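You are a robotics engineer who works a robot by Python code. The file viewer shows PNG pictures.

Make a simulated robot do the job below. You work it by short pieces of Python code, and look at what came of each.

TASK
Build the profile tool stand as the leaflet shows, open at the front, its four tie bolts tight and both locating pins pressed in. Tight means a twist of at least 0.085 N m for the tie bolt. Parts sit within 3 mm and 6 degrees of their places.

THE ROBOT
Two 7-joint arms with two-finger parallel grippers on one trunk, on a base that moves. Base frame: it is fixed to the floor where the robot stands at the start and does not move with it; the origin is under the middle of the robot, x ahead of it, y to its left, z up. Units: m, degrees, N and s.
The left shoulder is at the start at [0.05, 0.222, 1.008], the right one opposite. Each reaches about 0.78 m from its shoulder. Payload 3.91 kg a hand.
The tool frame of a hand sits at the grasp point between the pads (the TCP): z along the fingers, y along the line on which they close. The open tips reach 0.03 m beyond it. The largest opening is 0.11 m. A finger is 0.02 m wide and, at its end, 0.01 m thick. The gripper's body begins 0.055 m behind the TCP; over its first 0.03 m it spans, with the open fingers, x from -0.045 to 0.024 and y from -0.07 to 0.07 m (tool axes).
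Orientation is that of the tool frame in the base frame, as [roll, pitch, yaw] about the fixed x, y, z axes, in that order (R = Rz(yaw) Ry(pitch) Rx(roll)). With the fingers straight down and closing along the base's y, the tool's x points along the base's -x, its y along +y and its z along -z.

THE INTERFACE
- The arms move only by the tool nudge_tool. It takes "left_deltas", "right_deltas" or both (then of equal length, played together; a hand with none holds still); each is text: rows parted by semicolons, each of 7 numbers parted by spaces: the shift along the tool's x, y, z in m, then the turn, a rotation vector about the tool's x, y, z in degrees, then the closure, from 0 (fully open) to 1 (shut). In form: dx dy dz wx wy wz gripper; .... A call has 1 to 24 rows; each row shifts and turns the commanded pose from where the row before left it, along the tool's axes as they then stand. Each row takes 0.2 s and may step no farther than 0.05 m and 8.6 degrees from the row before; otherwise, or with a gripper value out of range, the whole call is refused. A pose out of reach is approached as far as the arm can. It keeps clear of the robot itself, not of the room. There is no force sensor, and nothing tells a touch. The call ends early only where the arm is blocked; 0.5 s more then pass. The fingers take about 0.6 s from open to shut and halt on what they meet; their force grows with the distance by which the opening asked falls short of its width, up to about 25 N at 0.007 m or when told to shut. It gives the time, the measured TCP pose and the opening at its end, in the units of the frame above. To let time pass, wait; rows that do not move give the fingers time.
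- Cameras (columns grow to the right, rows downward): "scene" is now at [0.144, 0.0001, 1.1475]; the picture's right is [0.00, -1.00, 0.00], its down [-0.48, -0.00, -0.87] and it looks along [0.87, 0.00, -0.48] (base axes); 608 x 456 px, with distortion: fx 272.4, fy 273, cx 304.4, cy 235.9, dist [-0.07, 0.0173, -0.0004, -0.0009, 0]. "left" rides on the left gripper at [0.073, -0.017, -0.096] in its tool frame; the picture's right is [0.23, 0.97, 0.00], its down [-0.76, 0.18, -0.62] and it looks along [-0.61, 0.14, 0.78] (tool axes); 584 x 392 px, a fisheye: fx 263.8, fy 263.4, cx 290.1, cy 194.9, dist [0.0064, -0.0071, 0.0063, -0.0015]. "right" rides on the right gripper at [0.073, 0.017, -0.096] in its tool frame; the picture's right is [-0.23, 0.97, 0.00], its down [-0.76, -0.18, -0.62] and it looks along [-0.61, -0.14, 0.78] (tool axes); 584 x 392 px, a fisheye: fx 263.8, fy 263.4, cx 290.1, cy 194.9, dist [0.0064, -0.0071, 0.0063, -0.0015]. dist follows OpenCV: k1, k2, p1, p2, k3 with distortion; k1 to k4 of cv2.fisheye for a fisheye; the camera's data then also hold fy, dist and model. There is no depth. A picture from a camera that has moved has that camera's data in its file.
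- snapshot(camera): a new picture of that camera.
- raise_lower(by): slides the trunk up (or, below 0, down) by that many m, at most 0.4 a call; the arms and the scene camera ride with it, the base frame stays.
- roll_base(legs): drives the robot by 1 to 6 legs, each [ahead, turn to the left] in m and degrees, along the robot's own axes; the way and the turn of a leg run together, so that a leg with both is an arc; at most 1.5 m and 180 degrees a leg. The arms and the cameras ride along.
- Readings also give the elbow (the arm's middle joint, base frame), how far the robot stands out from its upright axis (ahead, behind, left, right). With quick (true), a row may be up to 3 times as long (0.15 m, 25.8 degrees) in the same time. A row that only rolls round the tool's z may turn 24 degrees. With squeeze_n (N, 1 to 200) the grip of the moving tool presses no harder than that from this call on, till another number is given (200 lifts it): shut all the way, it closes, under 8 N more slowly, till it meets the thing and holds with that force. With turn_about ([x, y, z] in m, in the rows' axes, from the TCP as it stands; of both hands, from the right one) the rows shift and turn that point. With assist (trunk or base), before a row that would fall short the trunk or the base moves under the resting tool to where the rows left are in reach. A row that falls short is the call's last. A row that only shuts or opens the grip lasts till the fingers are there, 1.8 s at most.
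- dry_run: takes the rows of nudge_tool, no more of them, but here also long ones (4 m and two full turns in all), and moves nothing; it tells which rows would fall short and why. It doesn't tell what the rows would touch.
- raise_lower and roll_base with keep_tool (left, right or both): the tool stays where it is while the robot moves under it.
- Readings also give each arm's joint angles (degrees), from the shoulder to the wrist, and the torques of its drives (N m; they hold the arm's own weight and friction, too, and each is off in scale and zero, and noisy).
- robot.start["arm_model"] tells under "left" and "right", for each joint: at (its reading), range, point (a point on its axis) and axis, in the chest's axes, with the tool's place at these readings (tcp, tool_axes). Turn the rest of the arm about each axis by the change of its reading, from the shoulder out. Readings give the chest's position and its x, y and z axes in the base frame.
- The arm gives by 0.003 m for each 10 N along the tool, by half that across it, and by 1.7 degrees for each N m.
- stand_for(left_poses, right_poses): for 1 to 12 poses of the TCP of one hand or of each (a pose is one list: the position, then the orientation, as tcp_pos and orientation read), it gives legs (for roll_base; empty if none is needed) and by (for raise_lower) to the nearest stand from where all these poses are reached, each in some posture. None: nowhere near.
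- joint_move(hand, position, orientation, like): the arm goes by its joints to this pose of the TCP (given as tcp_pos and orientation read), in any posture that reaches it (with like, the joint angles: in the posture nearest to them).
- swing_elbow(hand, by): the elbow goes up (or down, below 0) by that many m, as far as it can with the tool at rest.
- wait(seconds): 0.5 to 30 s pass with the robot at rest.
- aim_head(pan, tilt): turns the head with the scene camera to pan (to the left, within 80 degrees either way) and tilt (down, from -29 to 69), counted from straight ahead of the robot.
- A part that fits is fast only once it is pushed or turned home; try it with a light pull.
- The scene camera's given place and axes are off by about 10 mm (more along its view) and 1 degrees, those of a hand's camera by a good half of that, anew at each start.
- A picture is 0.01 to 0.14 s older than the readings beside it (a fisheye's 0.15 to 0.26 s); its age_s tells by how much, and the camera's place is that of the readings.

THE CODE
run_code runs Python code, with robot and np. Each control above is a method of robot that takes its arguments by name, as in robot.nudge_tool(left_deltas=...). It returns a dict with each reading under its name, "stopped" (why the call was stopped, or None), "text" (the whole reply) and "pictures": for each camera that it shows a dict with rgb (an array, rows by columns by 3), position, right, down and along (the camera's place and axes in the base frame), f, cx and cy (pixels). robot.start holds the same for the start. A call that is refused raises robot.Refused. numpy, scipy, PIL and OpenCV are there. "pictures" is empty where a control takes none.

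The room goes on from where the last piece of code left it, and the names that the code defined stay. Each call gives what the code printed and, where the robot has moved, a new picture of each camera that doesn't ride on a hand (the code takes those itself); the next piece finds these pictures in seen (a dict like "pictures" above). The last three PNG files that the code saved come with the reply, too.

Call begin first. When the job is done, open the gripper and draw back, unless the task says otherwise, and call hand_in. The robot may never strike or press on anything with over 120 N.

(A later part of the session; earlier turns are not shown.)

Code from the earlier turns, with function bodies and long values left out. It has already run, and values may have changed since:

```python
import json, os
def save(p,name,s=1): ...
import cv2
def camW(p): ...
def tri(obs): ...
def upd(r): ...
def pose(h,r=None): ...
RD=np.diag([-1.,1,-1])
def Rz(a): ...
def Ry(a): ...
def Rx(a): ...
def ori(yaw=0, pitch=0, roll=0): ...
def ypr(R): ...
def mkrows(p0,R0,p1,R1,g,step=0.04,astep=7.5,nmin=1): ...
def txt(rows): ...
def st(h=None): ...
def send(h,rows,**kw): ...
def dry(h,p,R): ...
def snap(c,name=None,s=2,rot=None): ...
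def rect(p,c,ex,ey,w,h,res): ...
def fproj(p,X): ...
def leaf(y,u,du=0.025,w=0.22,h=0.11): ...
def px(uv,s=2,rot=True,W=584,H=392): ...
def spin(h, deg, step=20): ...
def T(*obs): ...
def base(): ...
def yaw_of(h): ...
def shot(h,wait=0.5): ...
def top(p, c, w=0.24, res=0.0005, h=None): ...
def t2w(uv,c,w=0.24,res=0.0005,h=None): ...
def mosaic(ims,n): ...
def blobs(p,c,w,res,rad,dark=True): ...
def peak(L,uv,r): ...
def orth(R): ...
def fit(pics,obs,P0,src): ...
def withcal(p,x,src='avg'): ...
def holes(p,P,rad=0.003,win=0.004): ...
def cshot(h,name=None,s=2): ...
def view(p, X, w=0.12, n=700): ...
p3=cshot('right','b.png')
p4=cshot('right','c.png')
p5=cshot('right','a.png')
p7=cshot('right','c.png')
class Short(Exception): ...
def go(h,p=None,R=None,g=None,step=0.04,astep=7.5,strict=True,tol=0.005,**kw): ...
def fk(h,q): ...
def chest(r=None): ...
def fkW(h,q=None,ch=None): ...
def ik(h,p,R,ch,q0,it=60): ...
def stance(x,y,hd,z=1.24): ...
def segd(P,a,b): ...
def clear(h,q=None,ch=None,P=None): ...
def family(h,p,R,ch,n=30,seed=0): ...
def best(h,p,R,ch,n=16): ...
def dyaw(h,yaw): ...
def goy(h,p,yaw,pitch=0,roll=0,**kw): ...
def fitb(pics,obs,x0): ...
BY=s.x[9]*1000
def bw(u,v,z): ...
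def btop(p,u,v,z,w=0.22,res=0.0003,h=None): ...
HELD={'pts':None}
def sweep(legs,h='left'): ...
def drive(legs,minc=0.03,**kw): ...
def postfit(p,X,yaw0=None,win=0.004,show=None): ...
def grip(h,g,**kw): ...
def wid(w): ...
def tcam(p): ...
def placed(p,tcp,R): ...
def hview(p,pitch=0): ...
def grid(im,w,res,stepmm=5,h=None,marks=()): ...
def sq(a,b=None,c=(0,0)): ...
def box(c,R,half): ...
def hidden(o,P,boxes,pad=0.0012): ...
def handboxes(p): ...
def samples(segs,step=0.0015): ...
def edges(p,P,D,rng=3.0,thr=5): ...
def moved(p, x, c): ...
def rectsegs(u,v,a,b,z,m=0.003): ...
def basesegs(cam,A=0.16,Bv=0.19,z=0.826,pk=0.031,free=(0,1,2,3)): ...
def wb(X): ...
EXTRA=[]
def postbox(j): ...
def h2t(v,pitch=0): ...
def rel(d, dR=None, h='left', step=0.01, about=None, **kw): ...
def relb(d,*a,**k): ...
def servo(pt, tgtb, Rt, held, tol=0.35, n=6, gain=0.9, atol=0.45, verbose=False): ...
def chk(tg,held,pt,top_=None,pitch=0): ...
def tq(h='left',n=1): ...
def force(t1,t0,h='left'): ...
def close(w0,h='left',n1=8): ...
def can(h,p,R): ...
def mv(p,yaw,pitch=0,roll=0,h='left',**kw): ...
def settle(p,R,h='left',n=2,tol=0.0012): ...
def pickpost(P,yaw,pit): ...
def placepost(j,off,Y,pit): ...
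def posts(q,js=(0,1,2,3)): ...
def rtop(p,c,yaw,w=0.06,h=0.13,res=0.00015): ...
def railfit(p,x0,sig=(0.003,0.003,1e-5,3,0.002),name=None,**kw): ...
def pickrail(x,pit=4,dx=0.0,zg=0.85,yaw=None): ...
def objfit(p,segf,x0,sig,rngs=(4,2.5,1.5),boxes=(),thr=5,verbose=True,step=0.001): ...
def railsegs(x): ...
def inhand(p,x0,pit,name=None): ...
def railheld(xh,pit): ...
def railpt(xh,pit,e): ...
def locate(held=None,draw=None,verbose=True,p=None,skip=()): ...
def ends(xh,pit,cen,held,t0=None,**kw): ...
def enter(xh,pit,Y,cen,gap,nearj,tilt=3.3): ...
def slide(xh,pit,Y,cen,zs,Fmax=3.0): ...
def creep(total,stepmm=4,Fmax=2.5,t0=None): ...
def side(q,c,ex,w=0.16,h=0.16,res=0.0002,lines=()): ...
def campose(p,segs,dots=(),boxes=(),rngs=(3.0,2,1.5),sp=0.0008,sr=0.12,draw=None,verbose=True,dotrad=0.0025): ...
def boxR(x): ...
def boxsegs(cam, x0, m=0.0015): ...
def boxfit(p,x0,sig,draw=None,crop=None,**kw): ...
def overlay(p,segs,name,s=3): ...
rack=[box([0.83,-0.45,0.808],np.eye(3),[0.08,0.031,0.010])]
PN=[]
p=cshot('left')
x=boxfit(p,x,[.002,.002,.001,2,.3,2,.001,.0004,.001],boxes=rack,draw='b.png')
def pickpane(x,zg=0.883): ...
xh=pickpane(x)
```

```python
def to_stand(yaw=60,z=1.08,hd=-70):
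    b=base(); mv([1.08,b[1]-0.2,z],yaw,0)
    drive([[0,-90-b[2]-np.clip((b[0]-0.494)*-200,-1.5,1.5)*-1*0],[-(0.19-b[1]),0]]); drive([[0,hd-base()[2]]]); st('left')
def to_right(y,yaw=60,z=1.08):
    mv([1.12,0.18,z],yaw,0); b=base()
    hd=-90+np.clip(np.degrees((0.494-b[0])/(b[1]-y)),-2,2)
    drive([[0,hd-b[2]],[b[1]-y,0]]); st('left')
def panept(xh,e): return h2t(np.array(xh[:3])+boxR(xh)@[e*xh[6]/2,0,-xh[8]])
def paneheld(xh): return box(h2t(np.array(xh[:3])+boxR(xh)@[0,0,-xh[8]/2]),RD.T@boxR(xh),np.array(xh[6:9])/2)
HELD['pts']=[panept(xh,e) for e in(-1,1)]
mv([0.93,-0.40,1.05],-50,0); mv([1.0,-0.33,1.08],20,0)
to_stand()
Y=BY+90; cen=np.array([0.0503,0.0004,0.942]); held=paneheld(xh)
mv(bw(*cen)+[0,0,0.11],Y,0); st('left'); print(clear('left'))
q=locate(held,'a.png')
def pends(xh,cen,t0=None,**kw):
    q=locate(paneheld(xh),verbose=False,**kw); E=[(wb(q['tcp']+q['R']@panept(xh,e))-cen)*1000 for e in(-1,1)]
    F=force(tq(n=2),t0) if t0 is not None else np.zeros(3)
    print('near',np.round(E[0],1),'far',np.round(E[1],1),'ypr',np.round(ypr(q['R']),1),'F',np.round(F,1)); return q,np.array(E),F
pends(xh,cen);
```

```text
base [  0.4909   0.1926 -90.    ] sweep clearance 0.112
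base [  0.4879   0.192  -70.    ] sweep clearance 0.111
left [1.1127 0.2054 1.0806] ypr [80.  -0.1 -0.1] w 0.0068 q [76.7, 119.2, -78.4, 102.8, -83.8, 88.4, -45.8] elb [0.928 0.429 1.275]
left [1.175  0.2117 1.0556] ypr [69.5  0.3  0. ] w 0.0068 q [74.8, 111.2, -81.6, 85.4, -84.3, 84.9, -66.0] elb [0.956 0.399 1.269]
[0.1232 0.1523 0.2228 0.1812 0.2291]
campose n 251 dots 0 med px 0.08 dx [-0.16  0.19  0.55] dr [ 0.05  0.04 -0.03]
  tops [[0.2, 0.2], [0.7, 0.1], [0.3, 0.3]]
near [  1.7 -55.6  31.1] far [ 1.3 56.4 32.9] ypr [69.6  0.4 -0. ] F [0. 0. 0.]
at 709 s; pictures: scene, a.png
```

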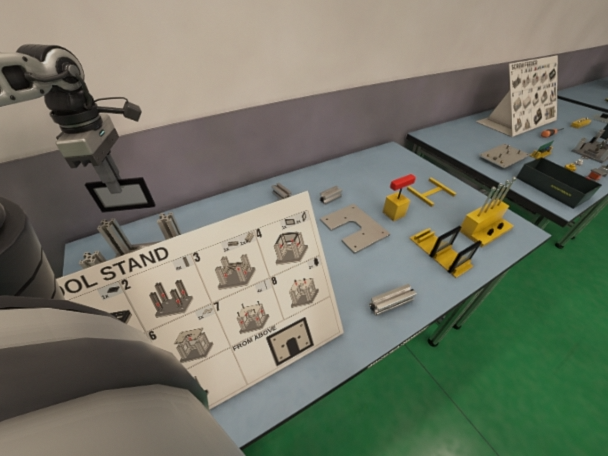

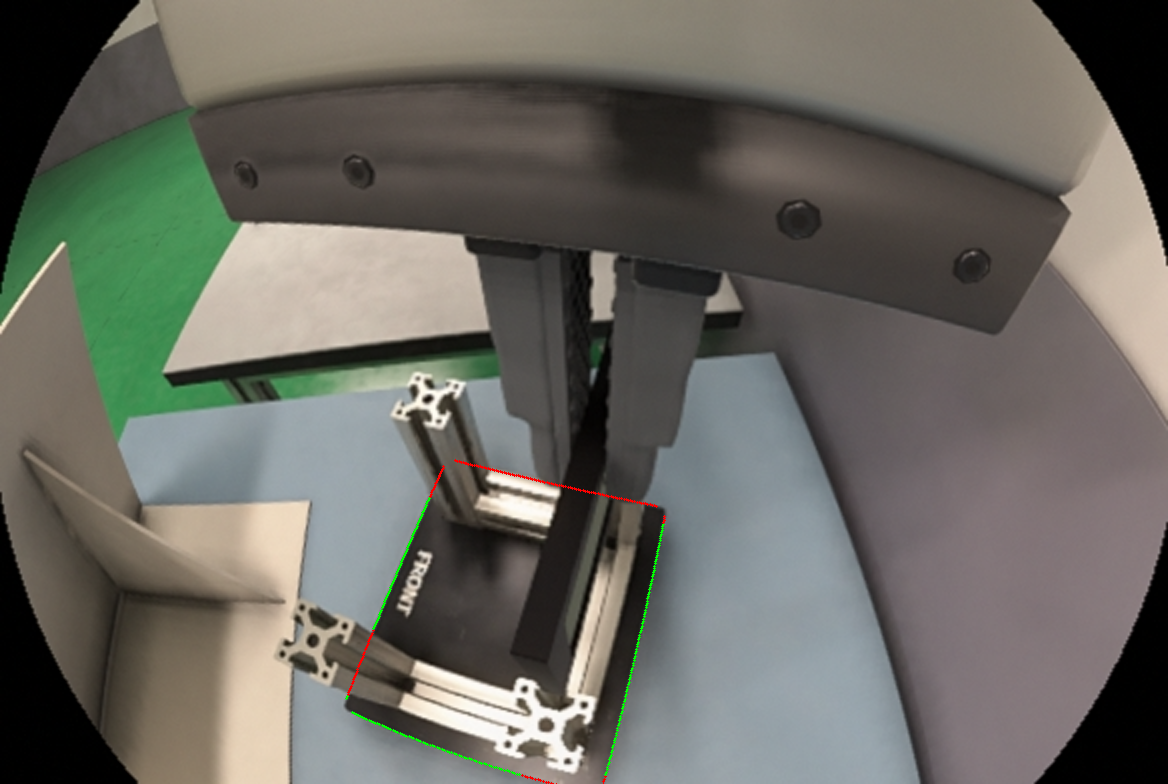

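```python
def lowrail(q,c,yaw,L,held):
    B=[postbox(j) for j in range(4)]+[box(q['tcp']+q['R']@held[0],q['R']@held[1],held[2])]
    x=railfit(q,[*bw(c[0],c[1],0.856),BY+yaw,L],sig=(0.001,0.001,0.0001,1,0.00001),boxes=B,rngs=(2,1.5),verbose=False)
    print('lower rail',np.round((wb(x[:3])-[c[0],c[1],0.856])*1000,2),round(x[3]-BY-yaw,2)); return wb(x[:3])
def placepane(xh,Y,cen,railc,tilt=1.8):
    held=paneheld(xh); Rl=ori(Y)@(RD.T@boxR(xh).T@RD); Rt=Rz(Y)@Ry(-tilt)@Rz(-Y)@Rl
    pt=panept(xh,0); dz=xh[6]/2*np.sin(np.radians(tilt))
    servo(pt,cen+[0,0,dz+0.008],Rt,held,n=1,tol=0.6)
    q,e=servo(pt,cen+[0,0,dz+0.002],Rt,held,n=6,tol=0.45,gain=0.8,atol=0.4); t0=tq(n=2)
    relb([0,0,-4-e[2]],step=0.003); q,E,F=pends(xh,cen,t0)
    if F[2]>2.2: return False
    m=E.mean(0); relb([-m[0]*.5,-m[1]*.5,-E[1][2]-3],step=0.003); q,E,F=pends(xh,cen,t0)
    if F[2]>2.2 or E[1][2]>-1.2: return False
    m=E.mean(0); relb([-m[0]*.5,-m[1]*.5,-6],Rl@q['R'].T,about=pt); q,E,F=pends(xh,cen,t0)
    save(q['rgb'][::-1,::-1].copy(),'b.png',2)
    for z in (-30,-55,-75,-83):
        t0=tq(n=2); m=E.mean(0); tgt=(railc-cen)[:2]*1000*0.6*(z<-70); lat=np.clip((tgt-m[:2])*0.7,-1,1)
        relb([*lat,z-m[2]],step=0.005); q,E,F=pends(xh,cen,t0)
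        if F[2]>3: return False
    m=E.mean(0)
    if np.abs(tgt-m[:2]).max()>0.5: relb([*((tgt-m[:2])*0.8),0]); q,E,F=pends(xh,cen,t0)
    creep(94.5+E.mean(0)[2]+2.5,3.5,Fmax=3); q,E,F=pends(xh,cen)
    save(q['rgb'][::-1,::-1].copy(),'a.png',2)
    return E.mean(0)[2]<-92.5
q=locate(held); rc=lowrail(q,(0.05,0),90,0.099,held); rc[1]=cen[1]
print(placepane(xh,Y,cen,rc))
```

```text
campose n 251 dots 0 med px 0.09 dx [-0.24  0.22  0.6 ] dr [ 0.05  0.06 -0.02]
  tops [[0.1, 0.3], [0.6, 0.2], [0.2, 0.3]]
lower rail [0.77 0.42 0.  ] -0.47
  err [ 1.55  0.41 22.29] ang [ 0.81 -0.41 -0.23]
  err [ 0.42 -1.38  1.85] ang [ 0.44 -0.23 -0.23]
  err [ 0.49 -1.48  7.76] ang [ 0.44 -0.22 -0.22]
  err [-0.37 -0.19  0.68] ang [-0.12  0.06  0.26]
near [ -0.4 -56.1  -1.4] far [ 0.1 55.8  2.4] ypr [69.1  1.4 -0.1] F [-0.1 -0.3 -0.2]
near [ -0.4 -56.   -7. ] far [ 0.1 56.  -3.2] ypr [69.1  1.4 -0.1] F [ 0.2 -0.2 -0.1]
near [  0.3 -55.2 -11.6] far [  0.1  56.8 -11.2] ypr [69.5 -0.4 -0.2] F [-0.1  0.1  1.2]
near [ -0.2 -56.8 -29.9] far [ -0.2  55.2 -29.4] ypr [69.4 -0.3 -0.2] F [-0.3 -0.2  0.1]
near [ -0.6 -55.8 -55. ] far [ -0.8  56.2 -54.8] ypr [69.5 -0.4 -0.2] F [ 0.2 -0.7 -1.2]
near [  0.3 -56.6 -75. ] far [  0.1  55.4 -74.8] ypr [69.5 -0.4 -0.3] F [-0.1 -0.6 -0. ]
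near [  0.6 -55.9 -82.8] far [  0.5  56.2 -82.6] ypr [69.4 -0.4 -0.3] F [-0.2 -0.3 -0.6]
cmd 3.5 moved 5.6 F [ 0.1 -0.  -1.5]
cmd 7.0 moved 7.4 F [ 0.1 -0.4 -0.5]
cmd 10.5 moved 12.0 F [ 0.  -0.2 -0.5]
cmd 14.0 moved 10.2 F [ 0.3 -0.2  7.6]
near [  0.6 -55.6 -94.7] far [  0.3  56.4 -94.4] ypr [69.5 -0.4 -0.6] F [0. 0. 0.]
True
at 745 s; pictures: scene, b.png, a.png
```

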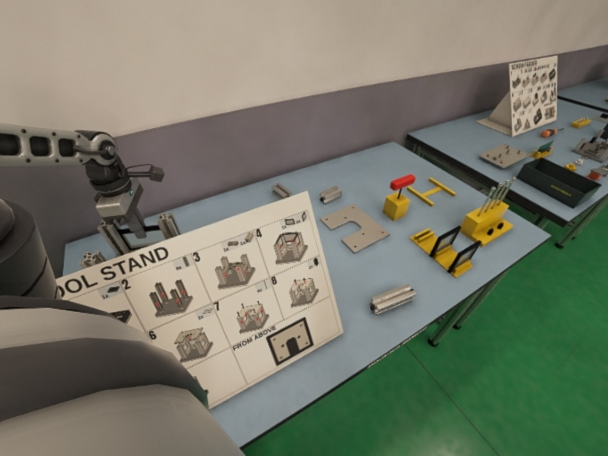

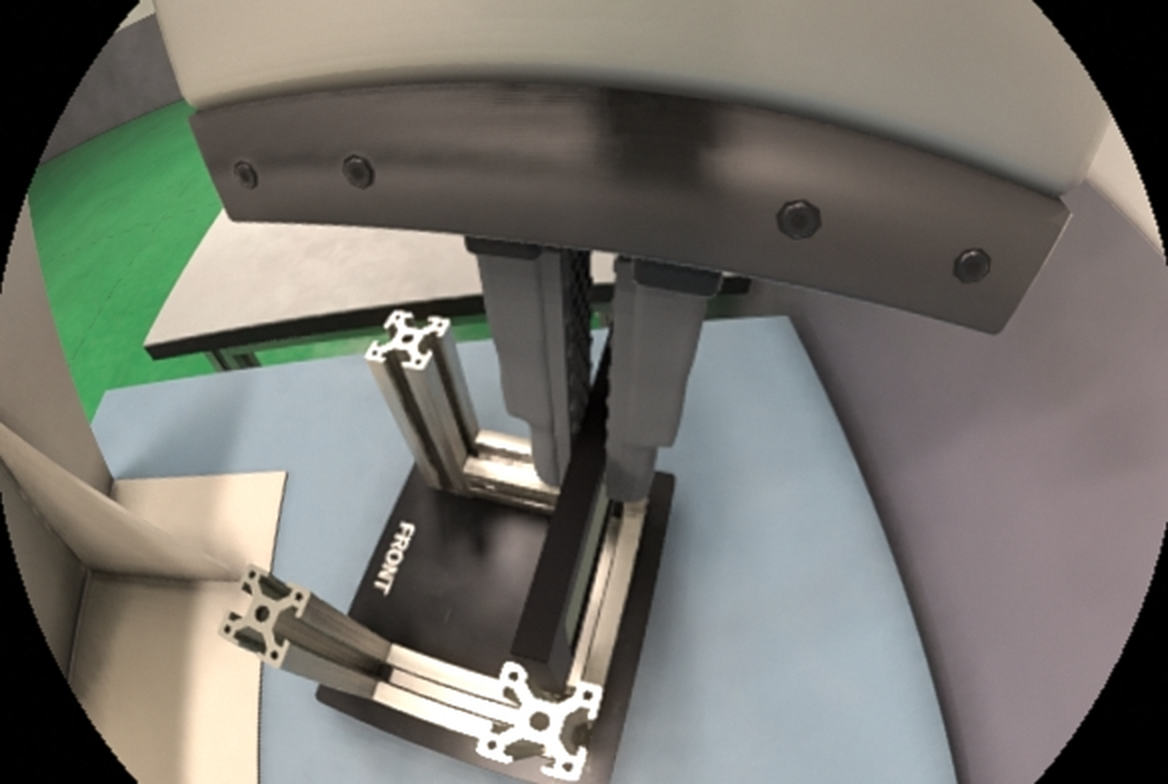

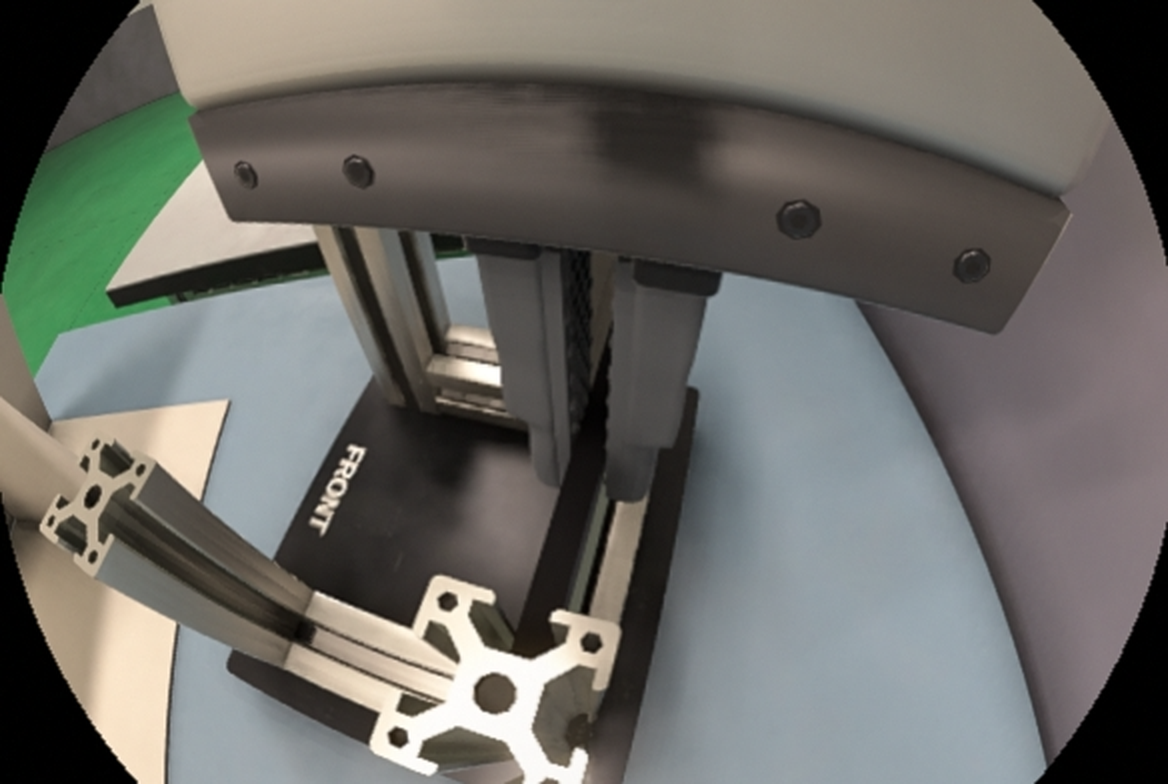

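```python
relb([0,0,1.5]); print(grip('left',wid(0.02))); HELD['pts']=None
rel([0,0,0.09],step=0.02); EXTRA.append(box(bw(0.05,0,0.884),Rz(BY),[0.004,0.05,0.036]))
def fetchpane(k):
    to_right(-0.03)
    mv([0.97,-0.38,1.05],10,0); x=PN[k].copy(); x[6]=0.082
    mv([x[0],x[1],0.97],-90,0); st('left')
    xh=pickpane(x); HELD['pts']=[panept(xh,e) for e in(-1,1)]
    mv([0.90,-0.40,1.05],-50,0); mv([1.0,-0.33,1.08],20,0)
    to_stand(); return xh
xh=fetchpane(1)
Y=BY+180; cen=np.array([0.0,0.0655,0.942]); held=paneheld(xh)
mv(bw(*cen)+[0,0,0.11],Y,0); st('left'); print(clear('left'))
q=locate(held,'b.png'); posts(q,(0,1,3)); rc=lowrail(q,(0,0.065),0,0.069,held); rc[0]=cen[0]
pends(xh,cen);
```

```text
0.0199
base [  0.501   -0.0307 -88.4   ] sweep clearance 0.119
left [ 1.0926 -0.2385  1.0791] ypr [41.7 -0.1  0.3] w 0.0199 q [70.8, 114.8, -73.8, 100.2, -82.2, 87.4, -63.8] elb [1.002 0.032 1.279]
left [ 0.8306 -0.4496  0.9672] ypr [-90.   -0.1   0.1] w 0.0199 q [66.2, 63.7, -74.9, 102.7, -101.5, 86.2, -143.9] elb [ 0.985 -0.204  1.185]
before closing [ 0.7548 -1.5464 -7.3257]
(0.007, 0.007)
F [-0.1849  0.2735  0.931 ]
  objfit [(0, 72, 0.01), (1, 54, -0.1), (3, 3, 0.01), (5, 68, 0.04)]
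[ 0.0006 -0.0003 -0.007   0.1598 -0.1422  0.0472  0.082   0.0069  0.072 ] 0.0069
base [  0.4997   0.1902 -89.6   ] sweep clearance 0.106
base [  0.4983   0.1909 -70.1   ] sweep clearance 0.110
left [1.111  0.1823 1.0805] ypr [78.   0.1 -0.1] w 0.0069 q [70.1, 117.4, -73.5, 104.3, -81.6, 86.6, -43.9] elb [0.944 0.417 1.282]
left [1.1491 0.2892 1.0506] ypr [159.5   0.4   0.1] w 0.0069 q [67.3, 125.6, -83.9, 92.7, -77.1, 77.3, 15.8] elb [0.913 0.443 1.304]
[0.152  0.1713 0.197  0.1705 0.2651]
campose n 278 dots 0 med px 0.16 dx [0.08 0.06 0.57] dr [0.01 0.03 0.01]
  tops [[-0.2, -0.2], [-0.6, 0.0], [0.15, 0.15]]
  post 0 [  0.22   0.83  -0.27  16.02 395.1 ]
  post 1 [  0.69   0.15  -0.27  16.02 445.72]
  post 3 [ -0.49  -0.4    0.55  16.24 277.08]
lower rail [-0.77  1.56 -0.  ] -0.18
near [40.4  0.8 30.5] far [-41.6   0.7  31.2] ypr [159.5   0.4   0.1] F [0. 0. 0.]
at 785 s; pictures: scene, a.png, b.png
```

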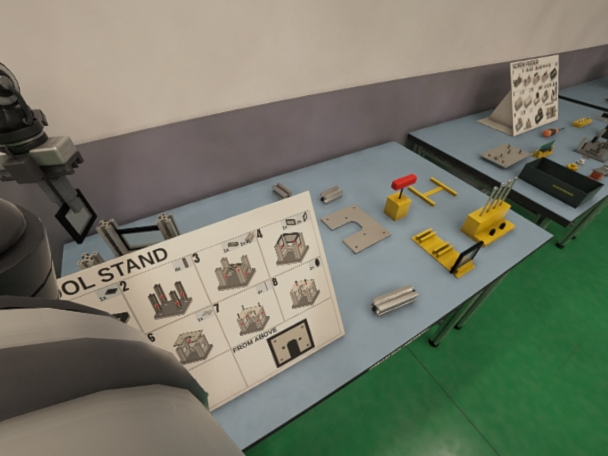

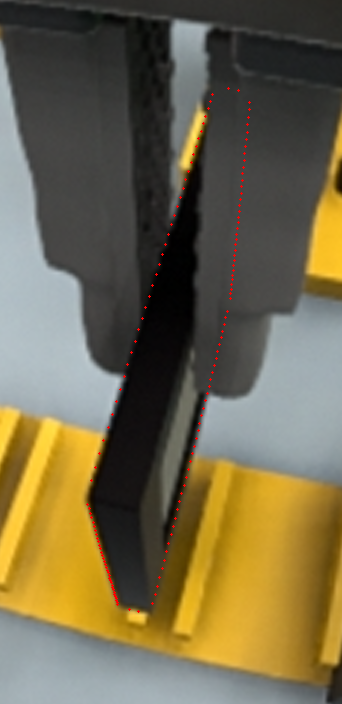

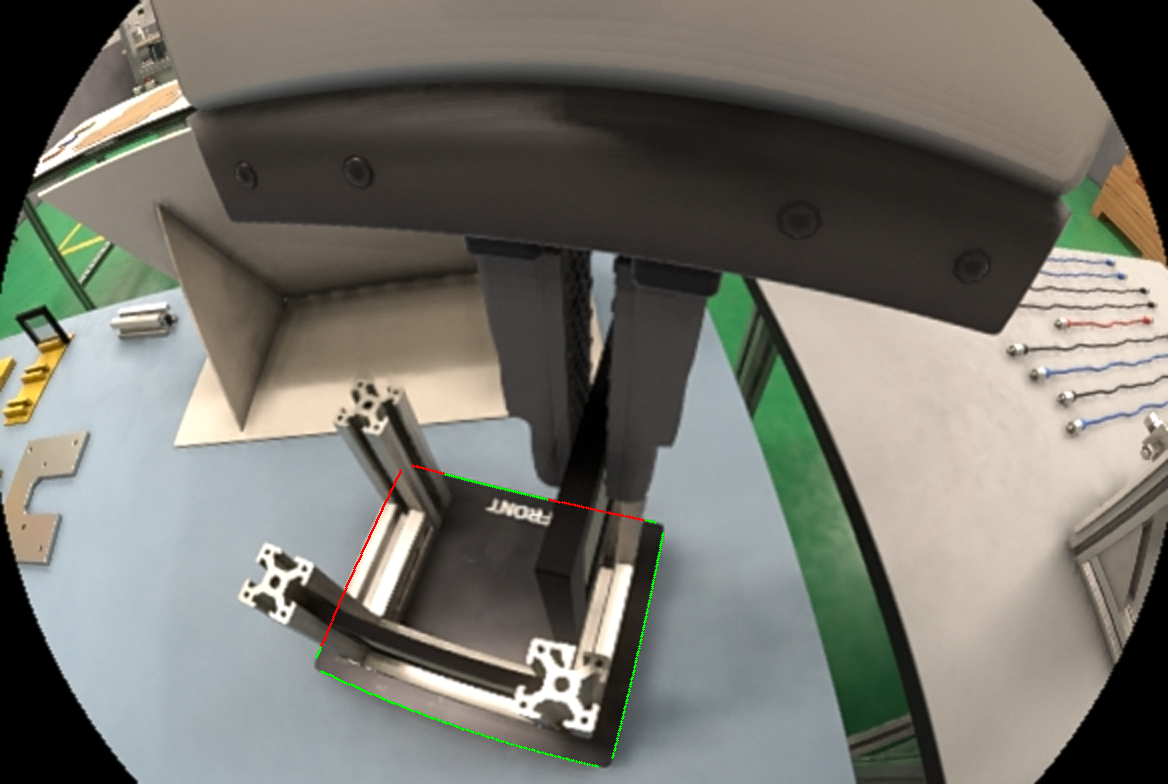

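```python
ok=placepane(xh,Y,cen,rc,tilt=2.4); print(ok)
if ok:
    relb([0,0,1.0]); print(grip('left',wid(0.02))); HELD['pts']=None
    rel([0,0,0.09],step=0.02); EXTRA.append(box(bw(0,0.0655,0.884),Rz(BY),[0.035,0.004,0.036]))
```

```text
err [-0.57  0.72 21.13] ang [ 0.81  1.67 -0.06]
  err [ 1.01 -0.61  3.02] ang [ 0.16  0.64 -0.01]
  err [ 0.93 -0.53  9.09] ang [ 0.16  0.63 -0.01]
  err [-0.06 -0.24  2.17] ang [-0.4  -0.3  -0.04]
  err [-0.69 -0.48  1.09] ang [ 0.37 -0.07 -0.03]
  err [ 0.07  0.04 -0.24] ang [-0.14  0.19  0.01]
near [40.9 -1.  -2.4] far [-41.  -1.   1.] ypr [159.4   2.2  -0.2] F [ 0.4  0.1 -0.7]
near [41.  -0.2 -6.2] far [-40.9  -0.3  -3. ] ypr [159.5   2.1  -0.1] F [0.2 0.2 0.5]
near [ 41.7   0.4 -10.8] far [-40.3   0.3 -10.7] ypr [159.5  -0.1  -0.2] F [-0.1  0.3  1.2]
near [ 40.6   0.8 -30.9] far [-41.4   0.7 -30.7] ypr [159.5  -0.   -0.2] F [ 0.1 -0.1  0.4]
near [ 40.3  -0.5 -54. ] far [-41.7  -0.5 -53.8] ypr [159.5   0.   -0.2] F [ 0.   0.1 -0.6]
near [ 40.6  -0.3 -75.6] far [-41.4  -0.4 -75.4] ypr [159.5   0.   -0.2] F [-0.2 -0.5 -0.2]
near [ 42.1   0.3 -82.8] far [-39.9   0.3 -82.7] ypr [159.4  -0.1  -0.2] F [-0.4 -0.3 -1.1]
near [ 40.9   0.5 -83. ] far [-41.1   0.5 -82.8] ypr [159.4  -0.   -0.2] F [-0.2 -0.2  0.2]
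cmd 3.5 moved 2.7 F [-0.2 -0.5  0.5]
cmd 7.0 moved 5.7 F [-0.6 -0.8  0.4]
cmd 10.5 moved 9.8 F [-0.4 -0.3  0.5]
cmd 14.0 moved 10.4 F [-0.3 -0.4  8.9]
near [ 40.3   0.6 -94.2] far [-41.7   0.6 -94.1] ypr [159.4  -0.   -0.2] F [0. 0. 0.]
True
0.0199
at 826 s; pictures: scene, b.png, a.png
```

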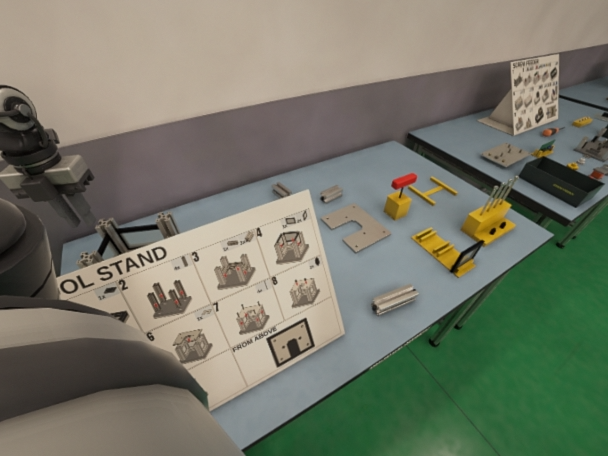

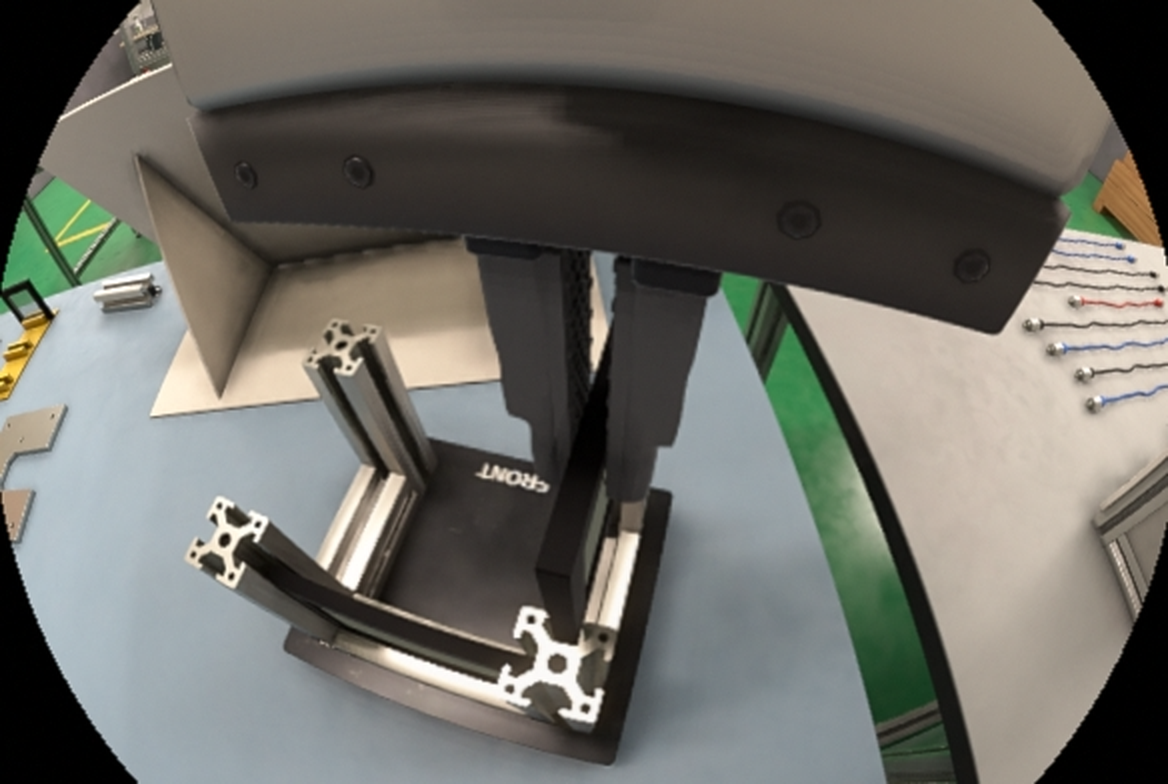

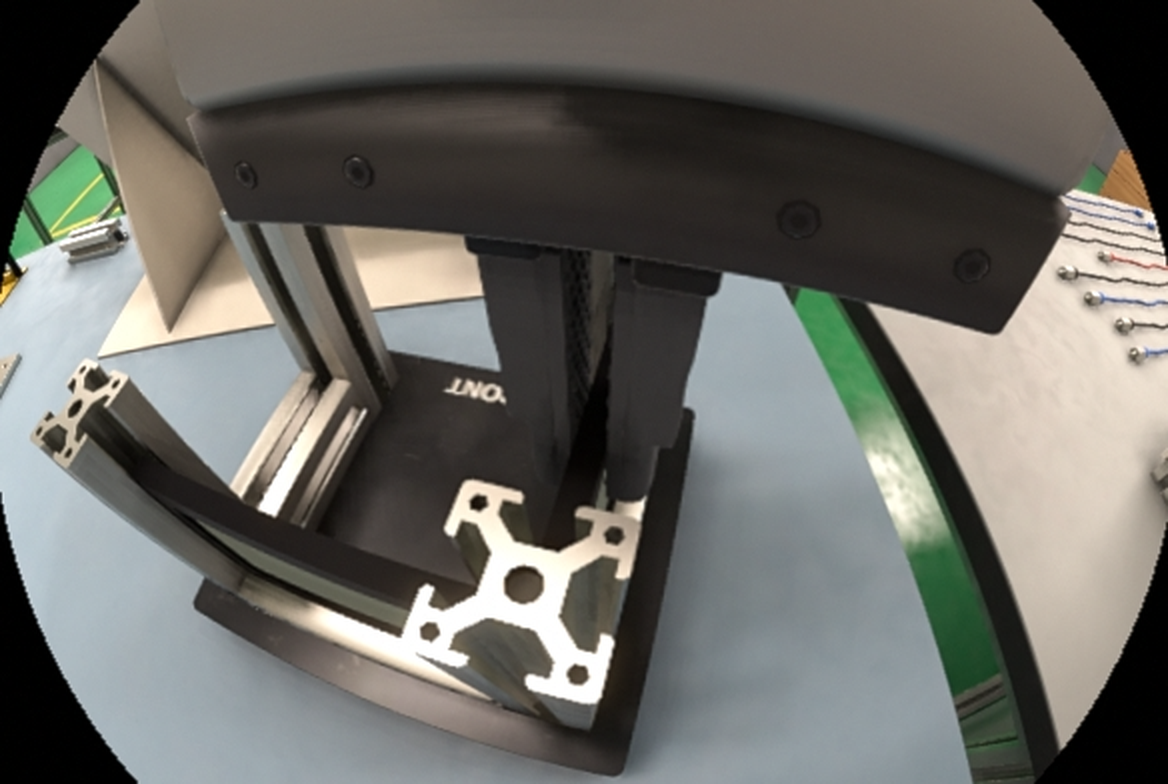

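```python
xh=fetchpane(0)
PT={0:[0.0001,0.0008],1:[0.0005,0.0002],2:[-0.0001,0.0003],3:[-0.0004,-0.0003]}
Y=BY+180; cen=np.array([0.0,-0.06505,0.942]); held=paneheld(xh)
mv(bw(*cen)+[0,0,0.11],Y,0); st('left'); print(clear('left'))
q=locate(held); posts(q,(0,1,2)); rc=lowrail(q,(0,-0.065),0,0.069,held); rc[0]=cen[0]
ok=placepane(xh,Y,cen,rc,tilt=2.4); print(ok)
if ok:
    relb([0,0,1.0]); print(grip('left',wid(0.02))); HELD['pts']=None
    rel([0,0,0.09],step=0.02); EXTRA.append(box(bw(0,-0.065,0.884),Rz(BY),[0.035,0.004,0.036]))
    mv(bw(0.0,0.0,1.04),Y,0,g=0); q=locate(draw='a.png'); posts(q); os.remove('b.png')
```

```text
base [  0.4898  -0.0318 -90.8   ] sweep clearance 0.116
left [ 1.0721 -0.2652  1.0801] ypr [38.8  0.1  0.1] w 0.0199 q [69.2, 116.0, -72.3, 101.5, -81.5, 87.1, -63.4] elb [0.994 0.014 1.283]
left [ 0.7683 -0.45    0.9691] ypr [-90.1   0.1   0. ] w 0.0199 q [65.3, 61.8, -74.1, 108.9, -102.7, 87.8, -133.4] elb [ 0.966 -0.239  1.172]
before closing [ 0.6158  0.385  -8.4134]
(0.0069, 0.0069)
F [ 0.5301 -0.0943  0.3491]
  objfit [(0, 70, -0.03), (1, 56, -0.04), (3, 3, 0.0), (5, 68, 0.01)]
[ 0.0008 -0.0002 -0.0084  0.1394 -0.2136  0.3465  0.082   0.0068  0.072 ] 0.0069
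base [  0.4925   0.1914 -90.2   ] sweep clearance 0.109
base [  0.4938   0.1893 -70.1   ] sweep clearance 0.113
left [1.1113 0.2089 1.082 ] ypr [80.4 -0.1  0.2] w 0.0069 q [69.6, 121.9, -74.5, 103.5, -79.9, 85.7, -46.4] elb [0.922 0.428 1.291]
left [1.1053 0.1681 1.0518] ypr [159.6   0.1   0.3] w 0.0069 q [63.0, 116.4, -73.3, 105.0, -80.3, 79.5, 39.4] elb [0.947 0.402 1.293]
[0.1359 0.1591 0.1562 0.1277 0.2226]
campose n 130 dots 0 med px 0.14 dx [ 0.32 -0.31  0.83] dr [-0.01 -0.06 -0.04]
  tops [[0.4, -0.1], [0.4, -0.4], [0.1, -0.5]]
  post 0 [  0.01   0.55  -0.15  15.93 470.26]
  post 1 [  0.25   0.2   -0.27  16.02 386.83]
  post 2 [ -0.14   0.69   0.65  15.92 392.99]
lower rail [-0.73  1.24 -0.  ] 0.22
  err [ 0.67  1.1  20.61] ang [ 1.33  1.78 -0.21]
  err [ 0.52 -0.47  2.02] ang [-0.11  0.12 -0.24]
  err [ 0.52 -0.42  8.02] ang [-0.1   0.13 -0.24]
  err [-0.6  -0.08  0.41] ang [-0.15  0.04 -0.2 ]
  err [-0.56 -0.09  0.48] ang [-0.14  0.04 -0.21]
  err [ 0.57 -0.32  1.03] ang [-0.15  0.11 -0.21]
  err [ 0.66  0.84 -0.25] ang [-0.1   0.08 -0.22]
  err [-0.44  0.06 -0.24] ang [-0.06  0.06 -0.23]
near [40.3 -0.7 -2.1] far [-41.6  -1.    1.3] ypr [159.7   2.2  -0.5] F [ 0.1 -0.2 -0.3]
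near [40.7  0.4 -5.7] far [-41.2   0.1  -2.5] ypr [159.7   2.1  -0.5] F [-0.  -0.4  0.3]
near [ 39.7   0.3 -10.1] far [-42.3  -0.   -9.7] ypr [159.7   0.1  -0.6] F [-0.   0.   0.1]
near [ 41.1   0.5 -31.2] far [-40.9   0.2 -30.8] ypr [159.7   0.1  -0.6] F [ 0.2 -0.5 -1.4]
near [ 41.8  -0.2 -54.8] far [-40.2  -0.6 -54.5] ypr [159.7   0.   -0.6] F [ 0.2 -0.2  0.3]
near [ 41.1  -0.  -74.7] far [-40.9  -0.3 -74.3] ypr [159.7   0.1  -0.6] F [ 0.  -0.6 -0.5]
near [ 40.3   0.5 -83.4] far [-41.7   0.3 -83.1] ypr [159.6  -0.   -0.6] F [-0.4 -0.5 -1.3]
near [ 41.5  -0.  -83.5] far [-40.6  -0.3 -83.1] ypr [159.6   0.1  -0.5] F [-0.4 -0.7 -1.3]
cmd 3.5 moved 2.5 F [ 0.1  0.3 -0.1]
cmd 7.0 moved 7.5 F [0.2 0.3 0. ]
cmd 10.5 moved 11.6 F [-0.2  0.3 -0. ]
cmd 13.700985483013099 moved 11.7 F [0.1 1.  7.6]
near [ 42.2   0.6 -94.5] far [-39.9   0.2 -94.2] ypr [159.7  -0.   -0.6] F [0. 0. 0.]
True
0.02
campose n 183 dots 0 med px 0.19 dx [0.42 0.11 1.  ] dr [ 0.02 -0.03  0.07]
  tops [[0.1, -0.1], [-0.1, 0.1], [0.3, -0.3]]
  post 0 [  0.04   0.76  -0.07  15.9  491.63]
  post 1 [  0.54   0.1   -0.27  16.02 429.86]
  post 2 [ -0.28   0.75   0.85  16.06 304.99]
  post 3 [ -0.69  -0.15   0.38  16.11 333.05]
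at 910 s; pictures: scene, a.png
```

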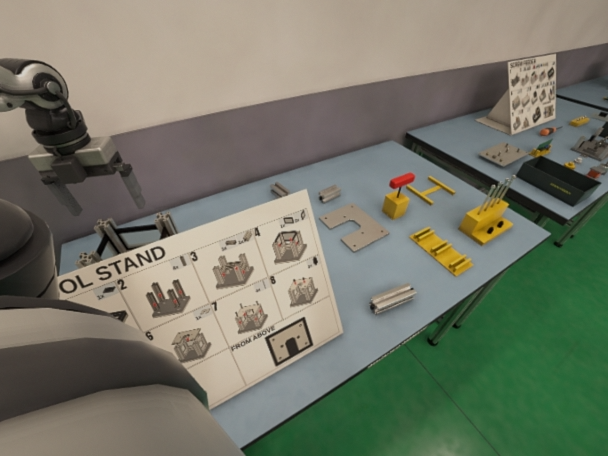

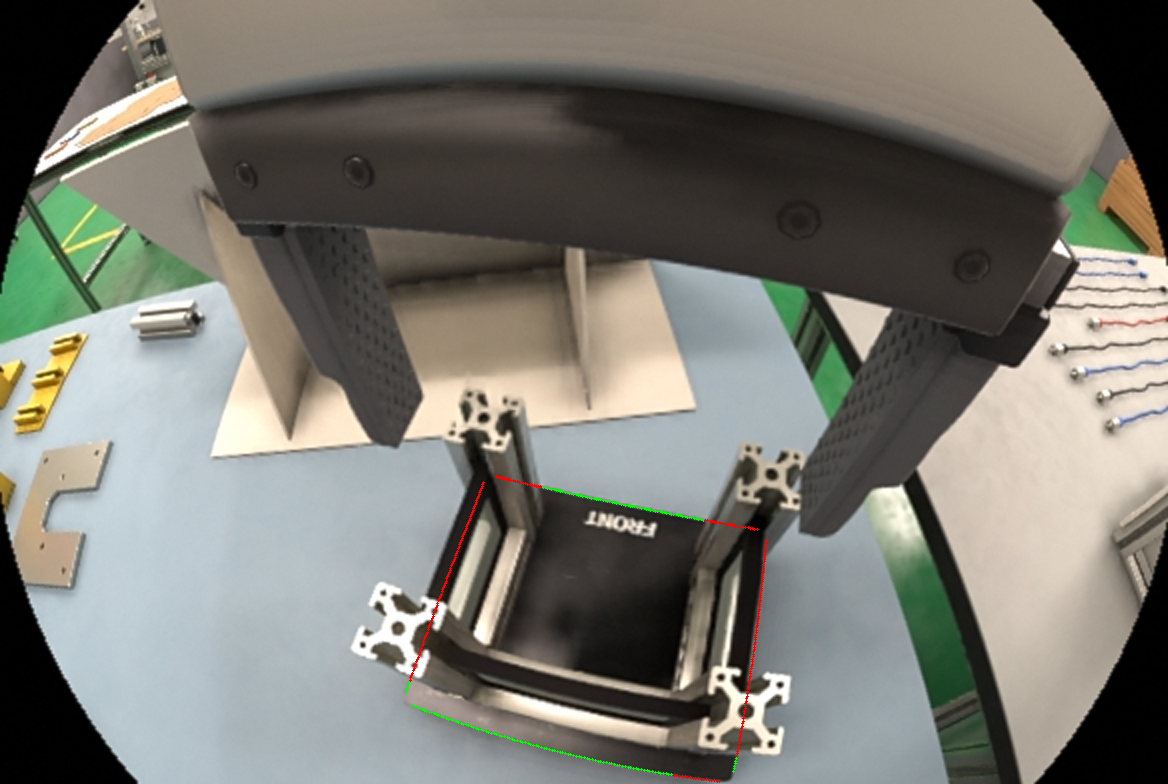

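```python
def panetop(q,c,yaw,L):
    x0=np.array([*bw(c[0],c[1],0.9195),BY+yaw,0,0,L,0.0068,0.072]); o=(q['position']-x0[:3])@Rz(BY+yaw); s=-np.sign(o[1])
    def f(x):
        R=boxR(x); return [(x[:3]+R@[a,s*0.0034,0],x[:3]+R@[b,s*0.0034,0]) for a,b in((-L/2+.008,0),(0,L/2-.008))]
    x=objfit(q,f,x0,[.001,.001,1e-5,1,1e-3,1e-3,1e-6,1e-6,1e-6],rngs=(2.5,1.5),boxes=[postbox(j) for j in range(4)],verbose=False)
    d=((x[:3]-x0[:3])@Rz(BY+yaw))[1]; n=Rz(yaw)[:,1]
    return np.round(d*n[:2]*1000,2),round(x[3]-BY-yaw,2),np.round(o[1],3)
PANES=(((0.05,0),90,0.112),((0,0.065),0,0.082),((0,-0.065),0,0.082))
print([panetop(q,*a) for a in PANES])
mv(bw(0.0,0.0,1.04),BY+90,0); q=locate(); posts(q); print([panetop(q,*a) for a in PANES])
mv(bw(0.0,0.0,1.04),BY+20,0); q=locate(); posts(q); print([panetop(q,*a) for a in PANES])
to_right(-0.17)
R4=np.array([1.261,-0.19,0.83,9.5,0.0693]); R5=np.array([1.171,-0.322,0.83,97.5,0.0693])
mv([1.2,-0.25,1.0],20,10); mv([1.25,-0.19,0.93],9.5,15); st('left'); print(clear('left'))
p=cshot('left','a.png'); R4=railfit(p,R4,sig=(0.004,0.004,1e-5,3,0.0002)); R5=railfit(p,R5,sig=(0.004,0.004,1e-5,3,0.0002)); print(R4,R5)
print(can('left',[R4[0]-0.005,R4[1],0.842],ori(9.5,15)))
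```

```text
[(array([ 0.68, -0.  ]), np.float64(0.33), np.float64(-0.022)), (array([0.  , 1.55]), np.float64(-0.19), np.float64(-0.049)), (array([0.  , 0.47]), np.float64(0.49), np.float64(0.081))]
campose n 188 dots 0 med px 0.10 dx [-0.38 -0.68  0.71] dr [-0.06  0.05 -0.  ]
  tops [[-0.2, 0.2], [-0.3, -0.3], [-0.6, -0.1]]
  post 0 [  0.21   0.5    0.16  16.   276.25]
  post 1 [  0.43   0.27  -0.29  15.8  392.56]
  post 2 [ -0.21   0.56   0.85  16.06 338.82]
  post 3 [ -0.19  -0.07   0.85  16.06 479.47]
[(array([ 0.91, -0.  ]), np.float64(0.42), np.float64(0.032)), (array([0.  , 1.13]), np.float64(-0.17), np.float64(-0.136)), (array([0.  , 0.74]), np.float64(0.31), np.float64(-0.006))]
campose n 145 dots 0 med px 0.07 dx [-0.25 -0.62  0.59] dr [-0.07  0.02 -0.07]
  tops [[0.4, 0.6], [0.3, 0.3]]
  post 0 [  0.05   0.44   0.2   15.97 246.51]
  post 1 [  0.12   0.26  -0.45  15.89 268.45]
  post 2 [ -0.2    0.25   0.68  15.92 433.93]
  post 3 [ -0.26   0.12   0.21  15.97 322.83]
[(array([ 0.56, -0.  ]), np.float64(0.2), np.float64(0.111)), (array([0.  , 1.01]), np.float64(-0.06), np.float64(-0.106)), (array([0.  , 0.66]), np.float64(0.04), np.float64(0.024))]
base [  0.4933  -0.1714 -89.8   ] sweep clearance 0.119
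left [ 1.08   -0.3929  1.0806] ypr [40.2  0.2  0. ] w 0.1099 q [70.1, 116.1, -73.4, 101.4, -82.1, 86.9, -63.6] elb [ 0.991 -0.117  1.282]
left [ 1.2524 -0.191   0.931 ] ypr [ 9.4 15.3  0.1] w 0.1099 q [81.9, 122.2, -116.6, 70.2, -86.1, 49.8, -130.9] elb [ 0.975 -0.081  1.25 ]
[0.1044 0.1242 0.2523 0.2852 0.2461]
  objfit [(0, 65, 0.1), (1, 61, 0.23), (2, 7, -0.03), (3, 7, -0.05), (4, 65, -0.18), (5, 65, -0.19), (6, 7, -0.02), (7, 7, -0.04)]
  objfit []
[ 1.2613 -0.1916  0.83   10.6201  0.0693] [ 1.171  -0.322   0.83   97.5     0.0693]
(True, 'every row is in reach')
at 925 s; pictures: scene, a.png
```

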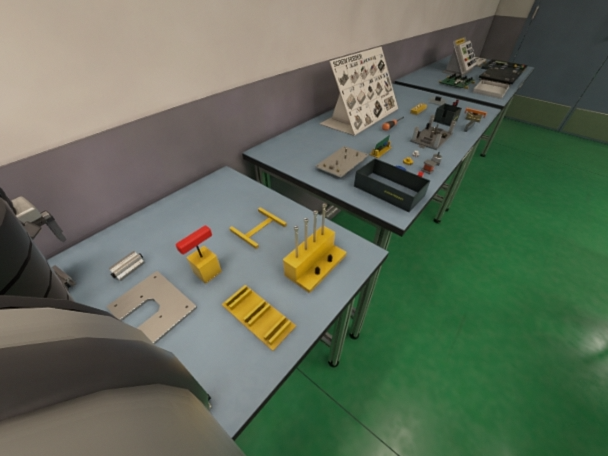

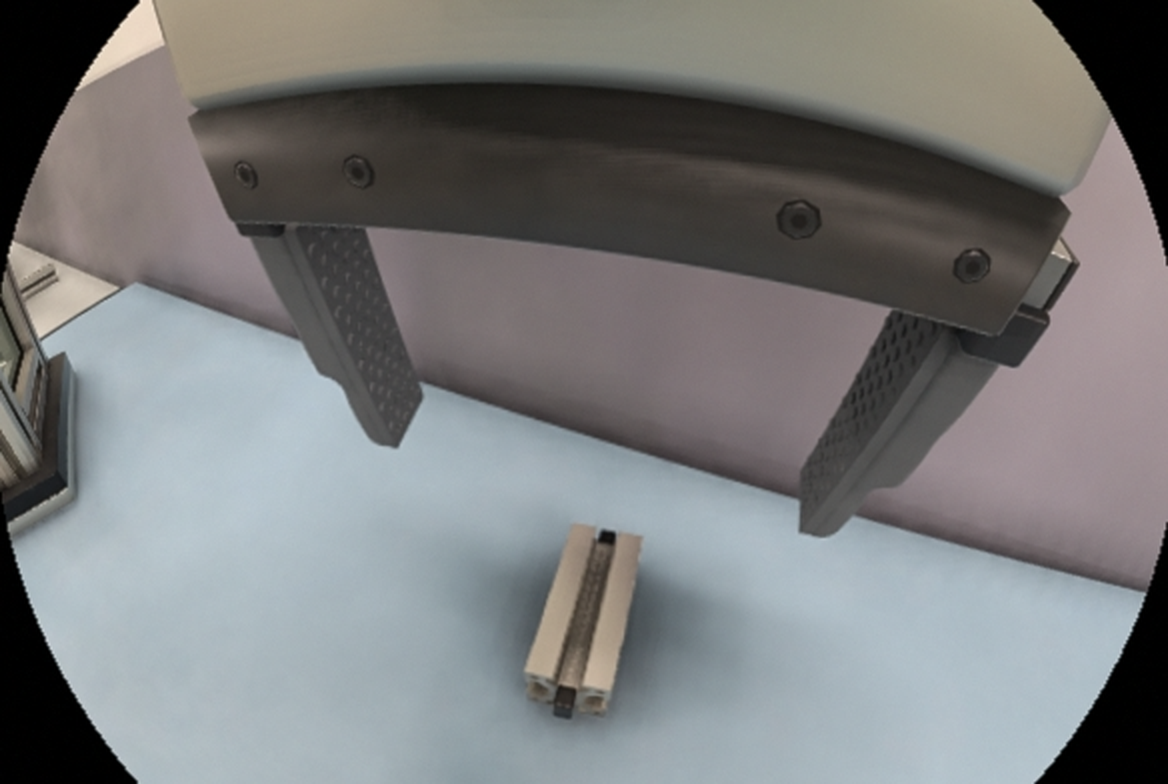

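```python
PT={0:[0.0001,0.00055],1:[0.00035,0.0002],2:[-0.0002,0.0005],3:[-0.00035,0.0]}
R4[4]=0.0693; pit=10
xh=pickrail(R4,pit=pit,dx=0.004,zg=0.838); HELD['pts']=[np.array([0,0,0.05])]
mv([1.22,-0.22,1.0],20,pit)
to_stand()
Y=BY+180; held=railheld(xh,pit); cen=np.array([0.0,-0.0648,0.942])
mv(bw(*cen)+[0,0,0.075],Y,pit+3.3); st('left'); print(clear('left'))
ok,t0=enter(xh,pit,Y,cen,0.0706,1); print(ok)
```

```text
clear [0.0474 0.0649 0.2745 0.2872 0.2791]
(0.0296, 0.0293)
0.8377906171078392 [10.7  9.9 -0.2]
  objfit [(0, 64, -0.64), (1, 64, -0.67), (2, 7, -0.12), (3, 5, 0.13), (4, 59, 0.55), (5, 66, 0.06), (6, 7, -0.07), (7, 5, -0.05)]
[ 0.003  -0.0005 -0.0078  0.2486  0.0701] 0.0293
base [  0.4966   0.1786 -89.6   ] sweep clearance 0.105
base [  0.494    0.1809 -70.    ] sweep clearance 0.113
left [1.1097 0.1923 1.0803] ypr [80.   0.1  0.1] w 0.0293 q [82.4, 119.0, -81.0, 104.2, -85.9, 91.6, -44.5] elb [0.931 0.417 1.258]
left [1.1042 0.168  1.0181] ypr [159.5  13.3  -0.1] w 0.0293 q [76.1, 108.0, -88.3, 93.6, -78.9, 89.3, 34.0] elb [0.966 0.374 1.258]
[0.1134 0.1367 0.1662 0.1366 0.2325]
  err [-3.86  0.64 30.16] ang [-0.03  0.03 -0.22]
  err [-0.49  0.45  1.98] ang [-0.03  0.08 -0.16]
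  err [-0.53  0.55  6.04] ang [-0.04  0.08 -0.17]
  err [-0.61  0.69  1.6 ] ang [-0.03 -0.01 -0.24]
  err [ 0.04 -0.47 -0.07] ang [-0.08  0.03 -0.24]
near [33.9 -0.4 -2.1] far [-36.1  -0.6   1.9] ypr [159.6  13.3  -0.1] F [-0.3 -0.3 -0. ]
near [36.2 -1.  -2.2] far [-33.8  -1.2   1.8] ypr [159.5  13.3  -0.1] F [-0.3  0.  -0.7]
near [36.  -0.6 -5.4] far [-34.   -0.8  -1.3] ypr [159.6  13.3  -0.1] F [ 0.2 -0.1  0.4]
near [34.9 -0.3 -4.5] far [-35.1  -0.5  -4.2] ypr [159.5  10.2   0.1] F [-0.4 -0.1  0.7]
near [ 35.1   0.7 -10.4] far [-35.    0.6 -10.2] ypr [159.5  10.1   0.1] F [-0.3 -0.3  0.7]
True
at 961 s; pictures: scene, b.png, a.png
```

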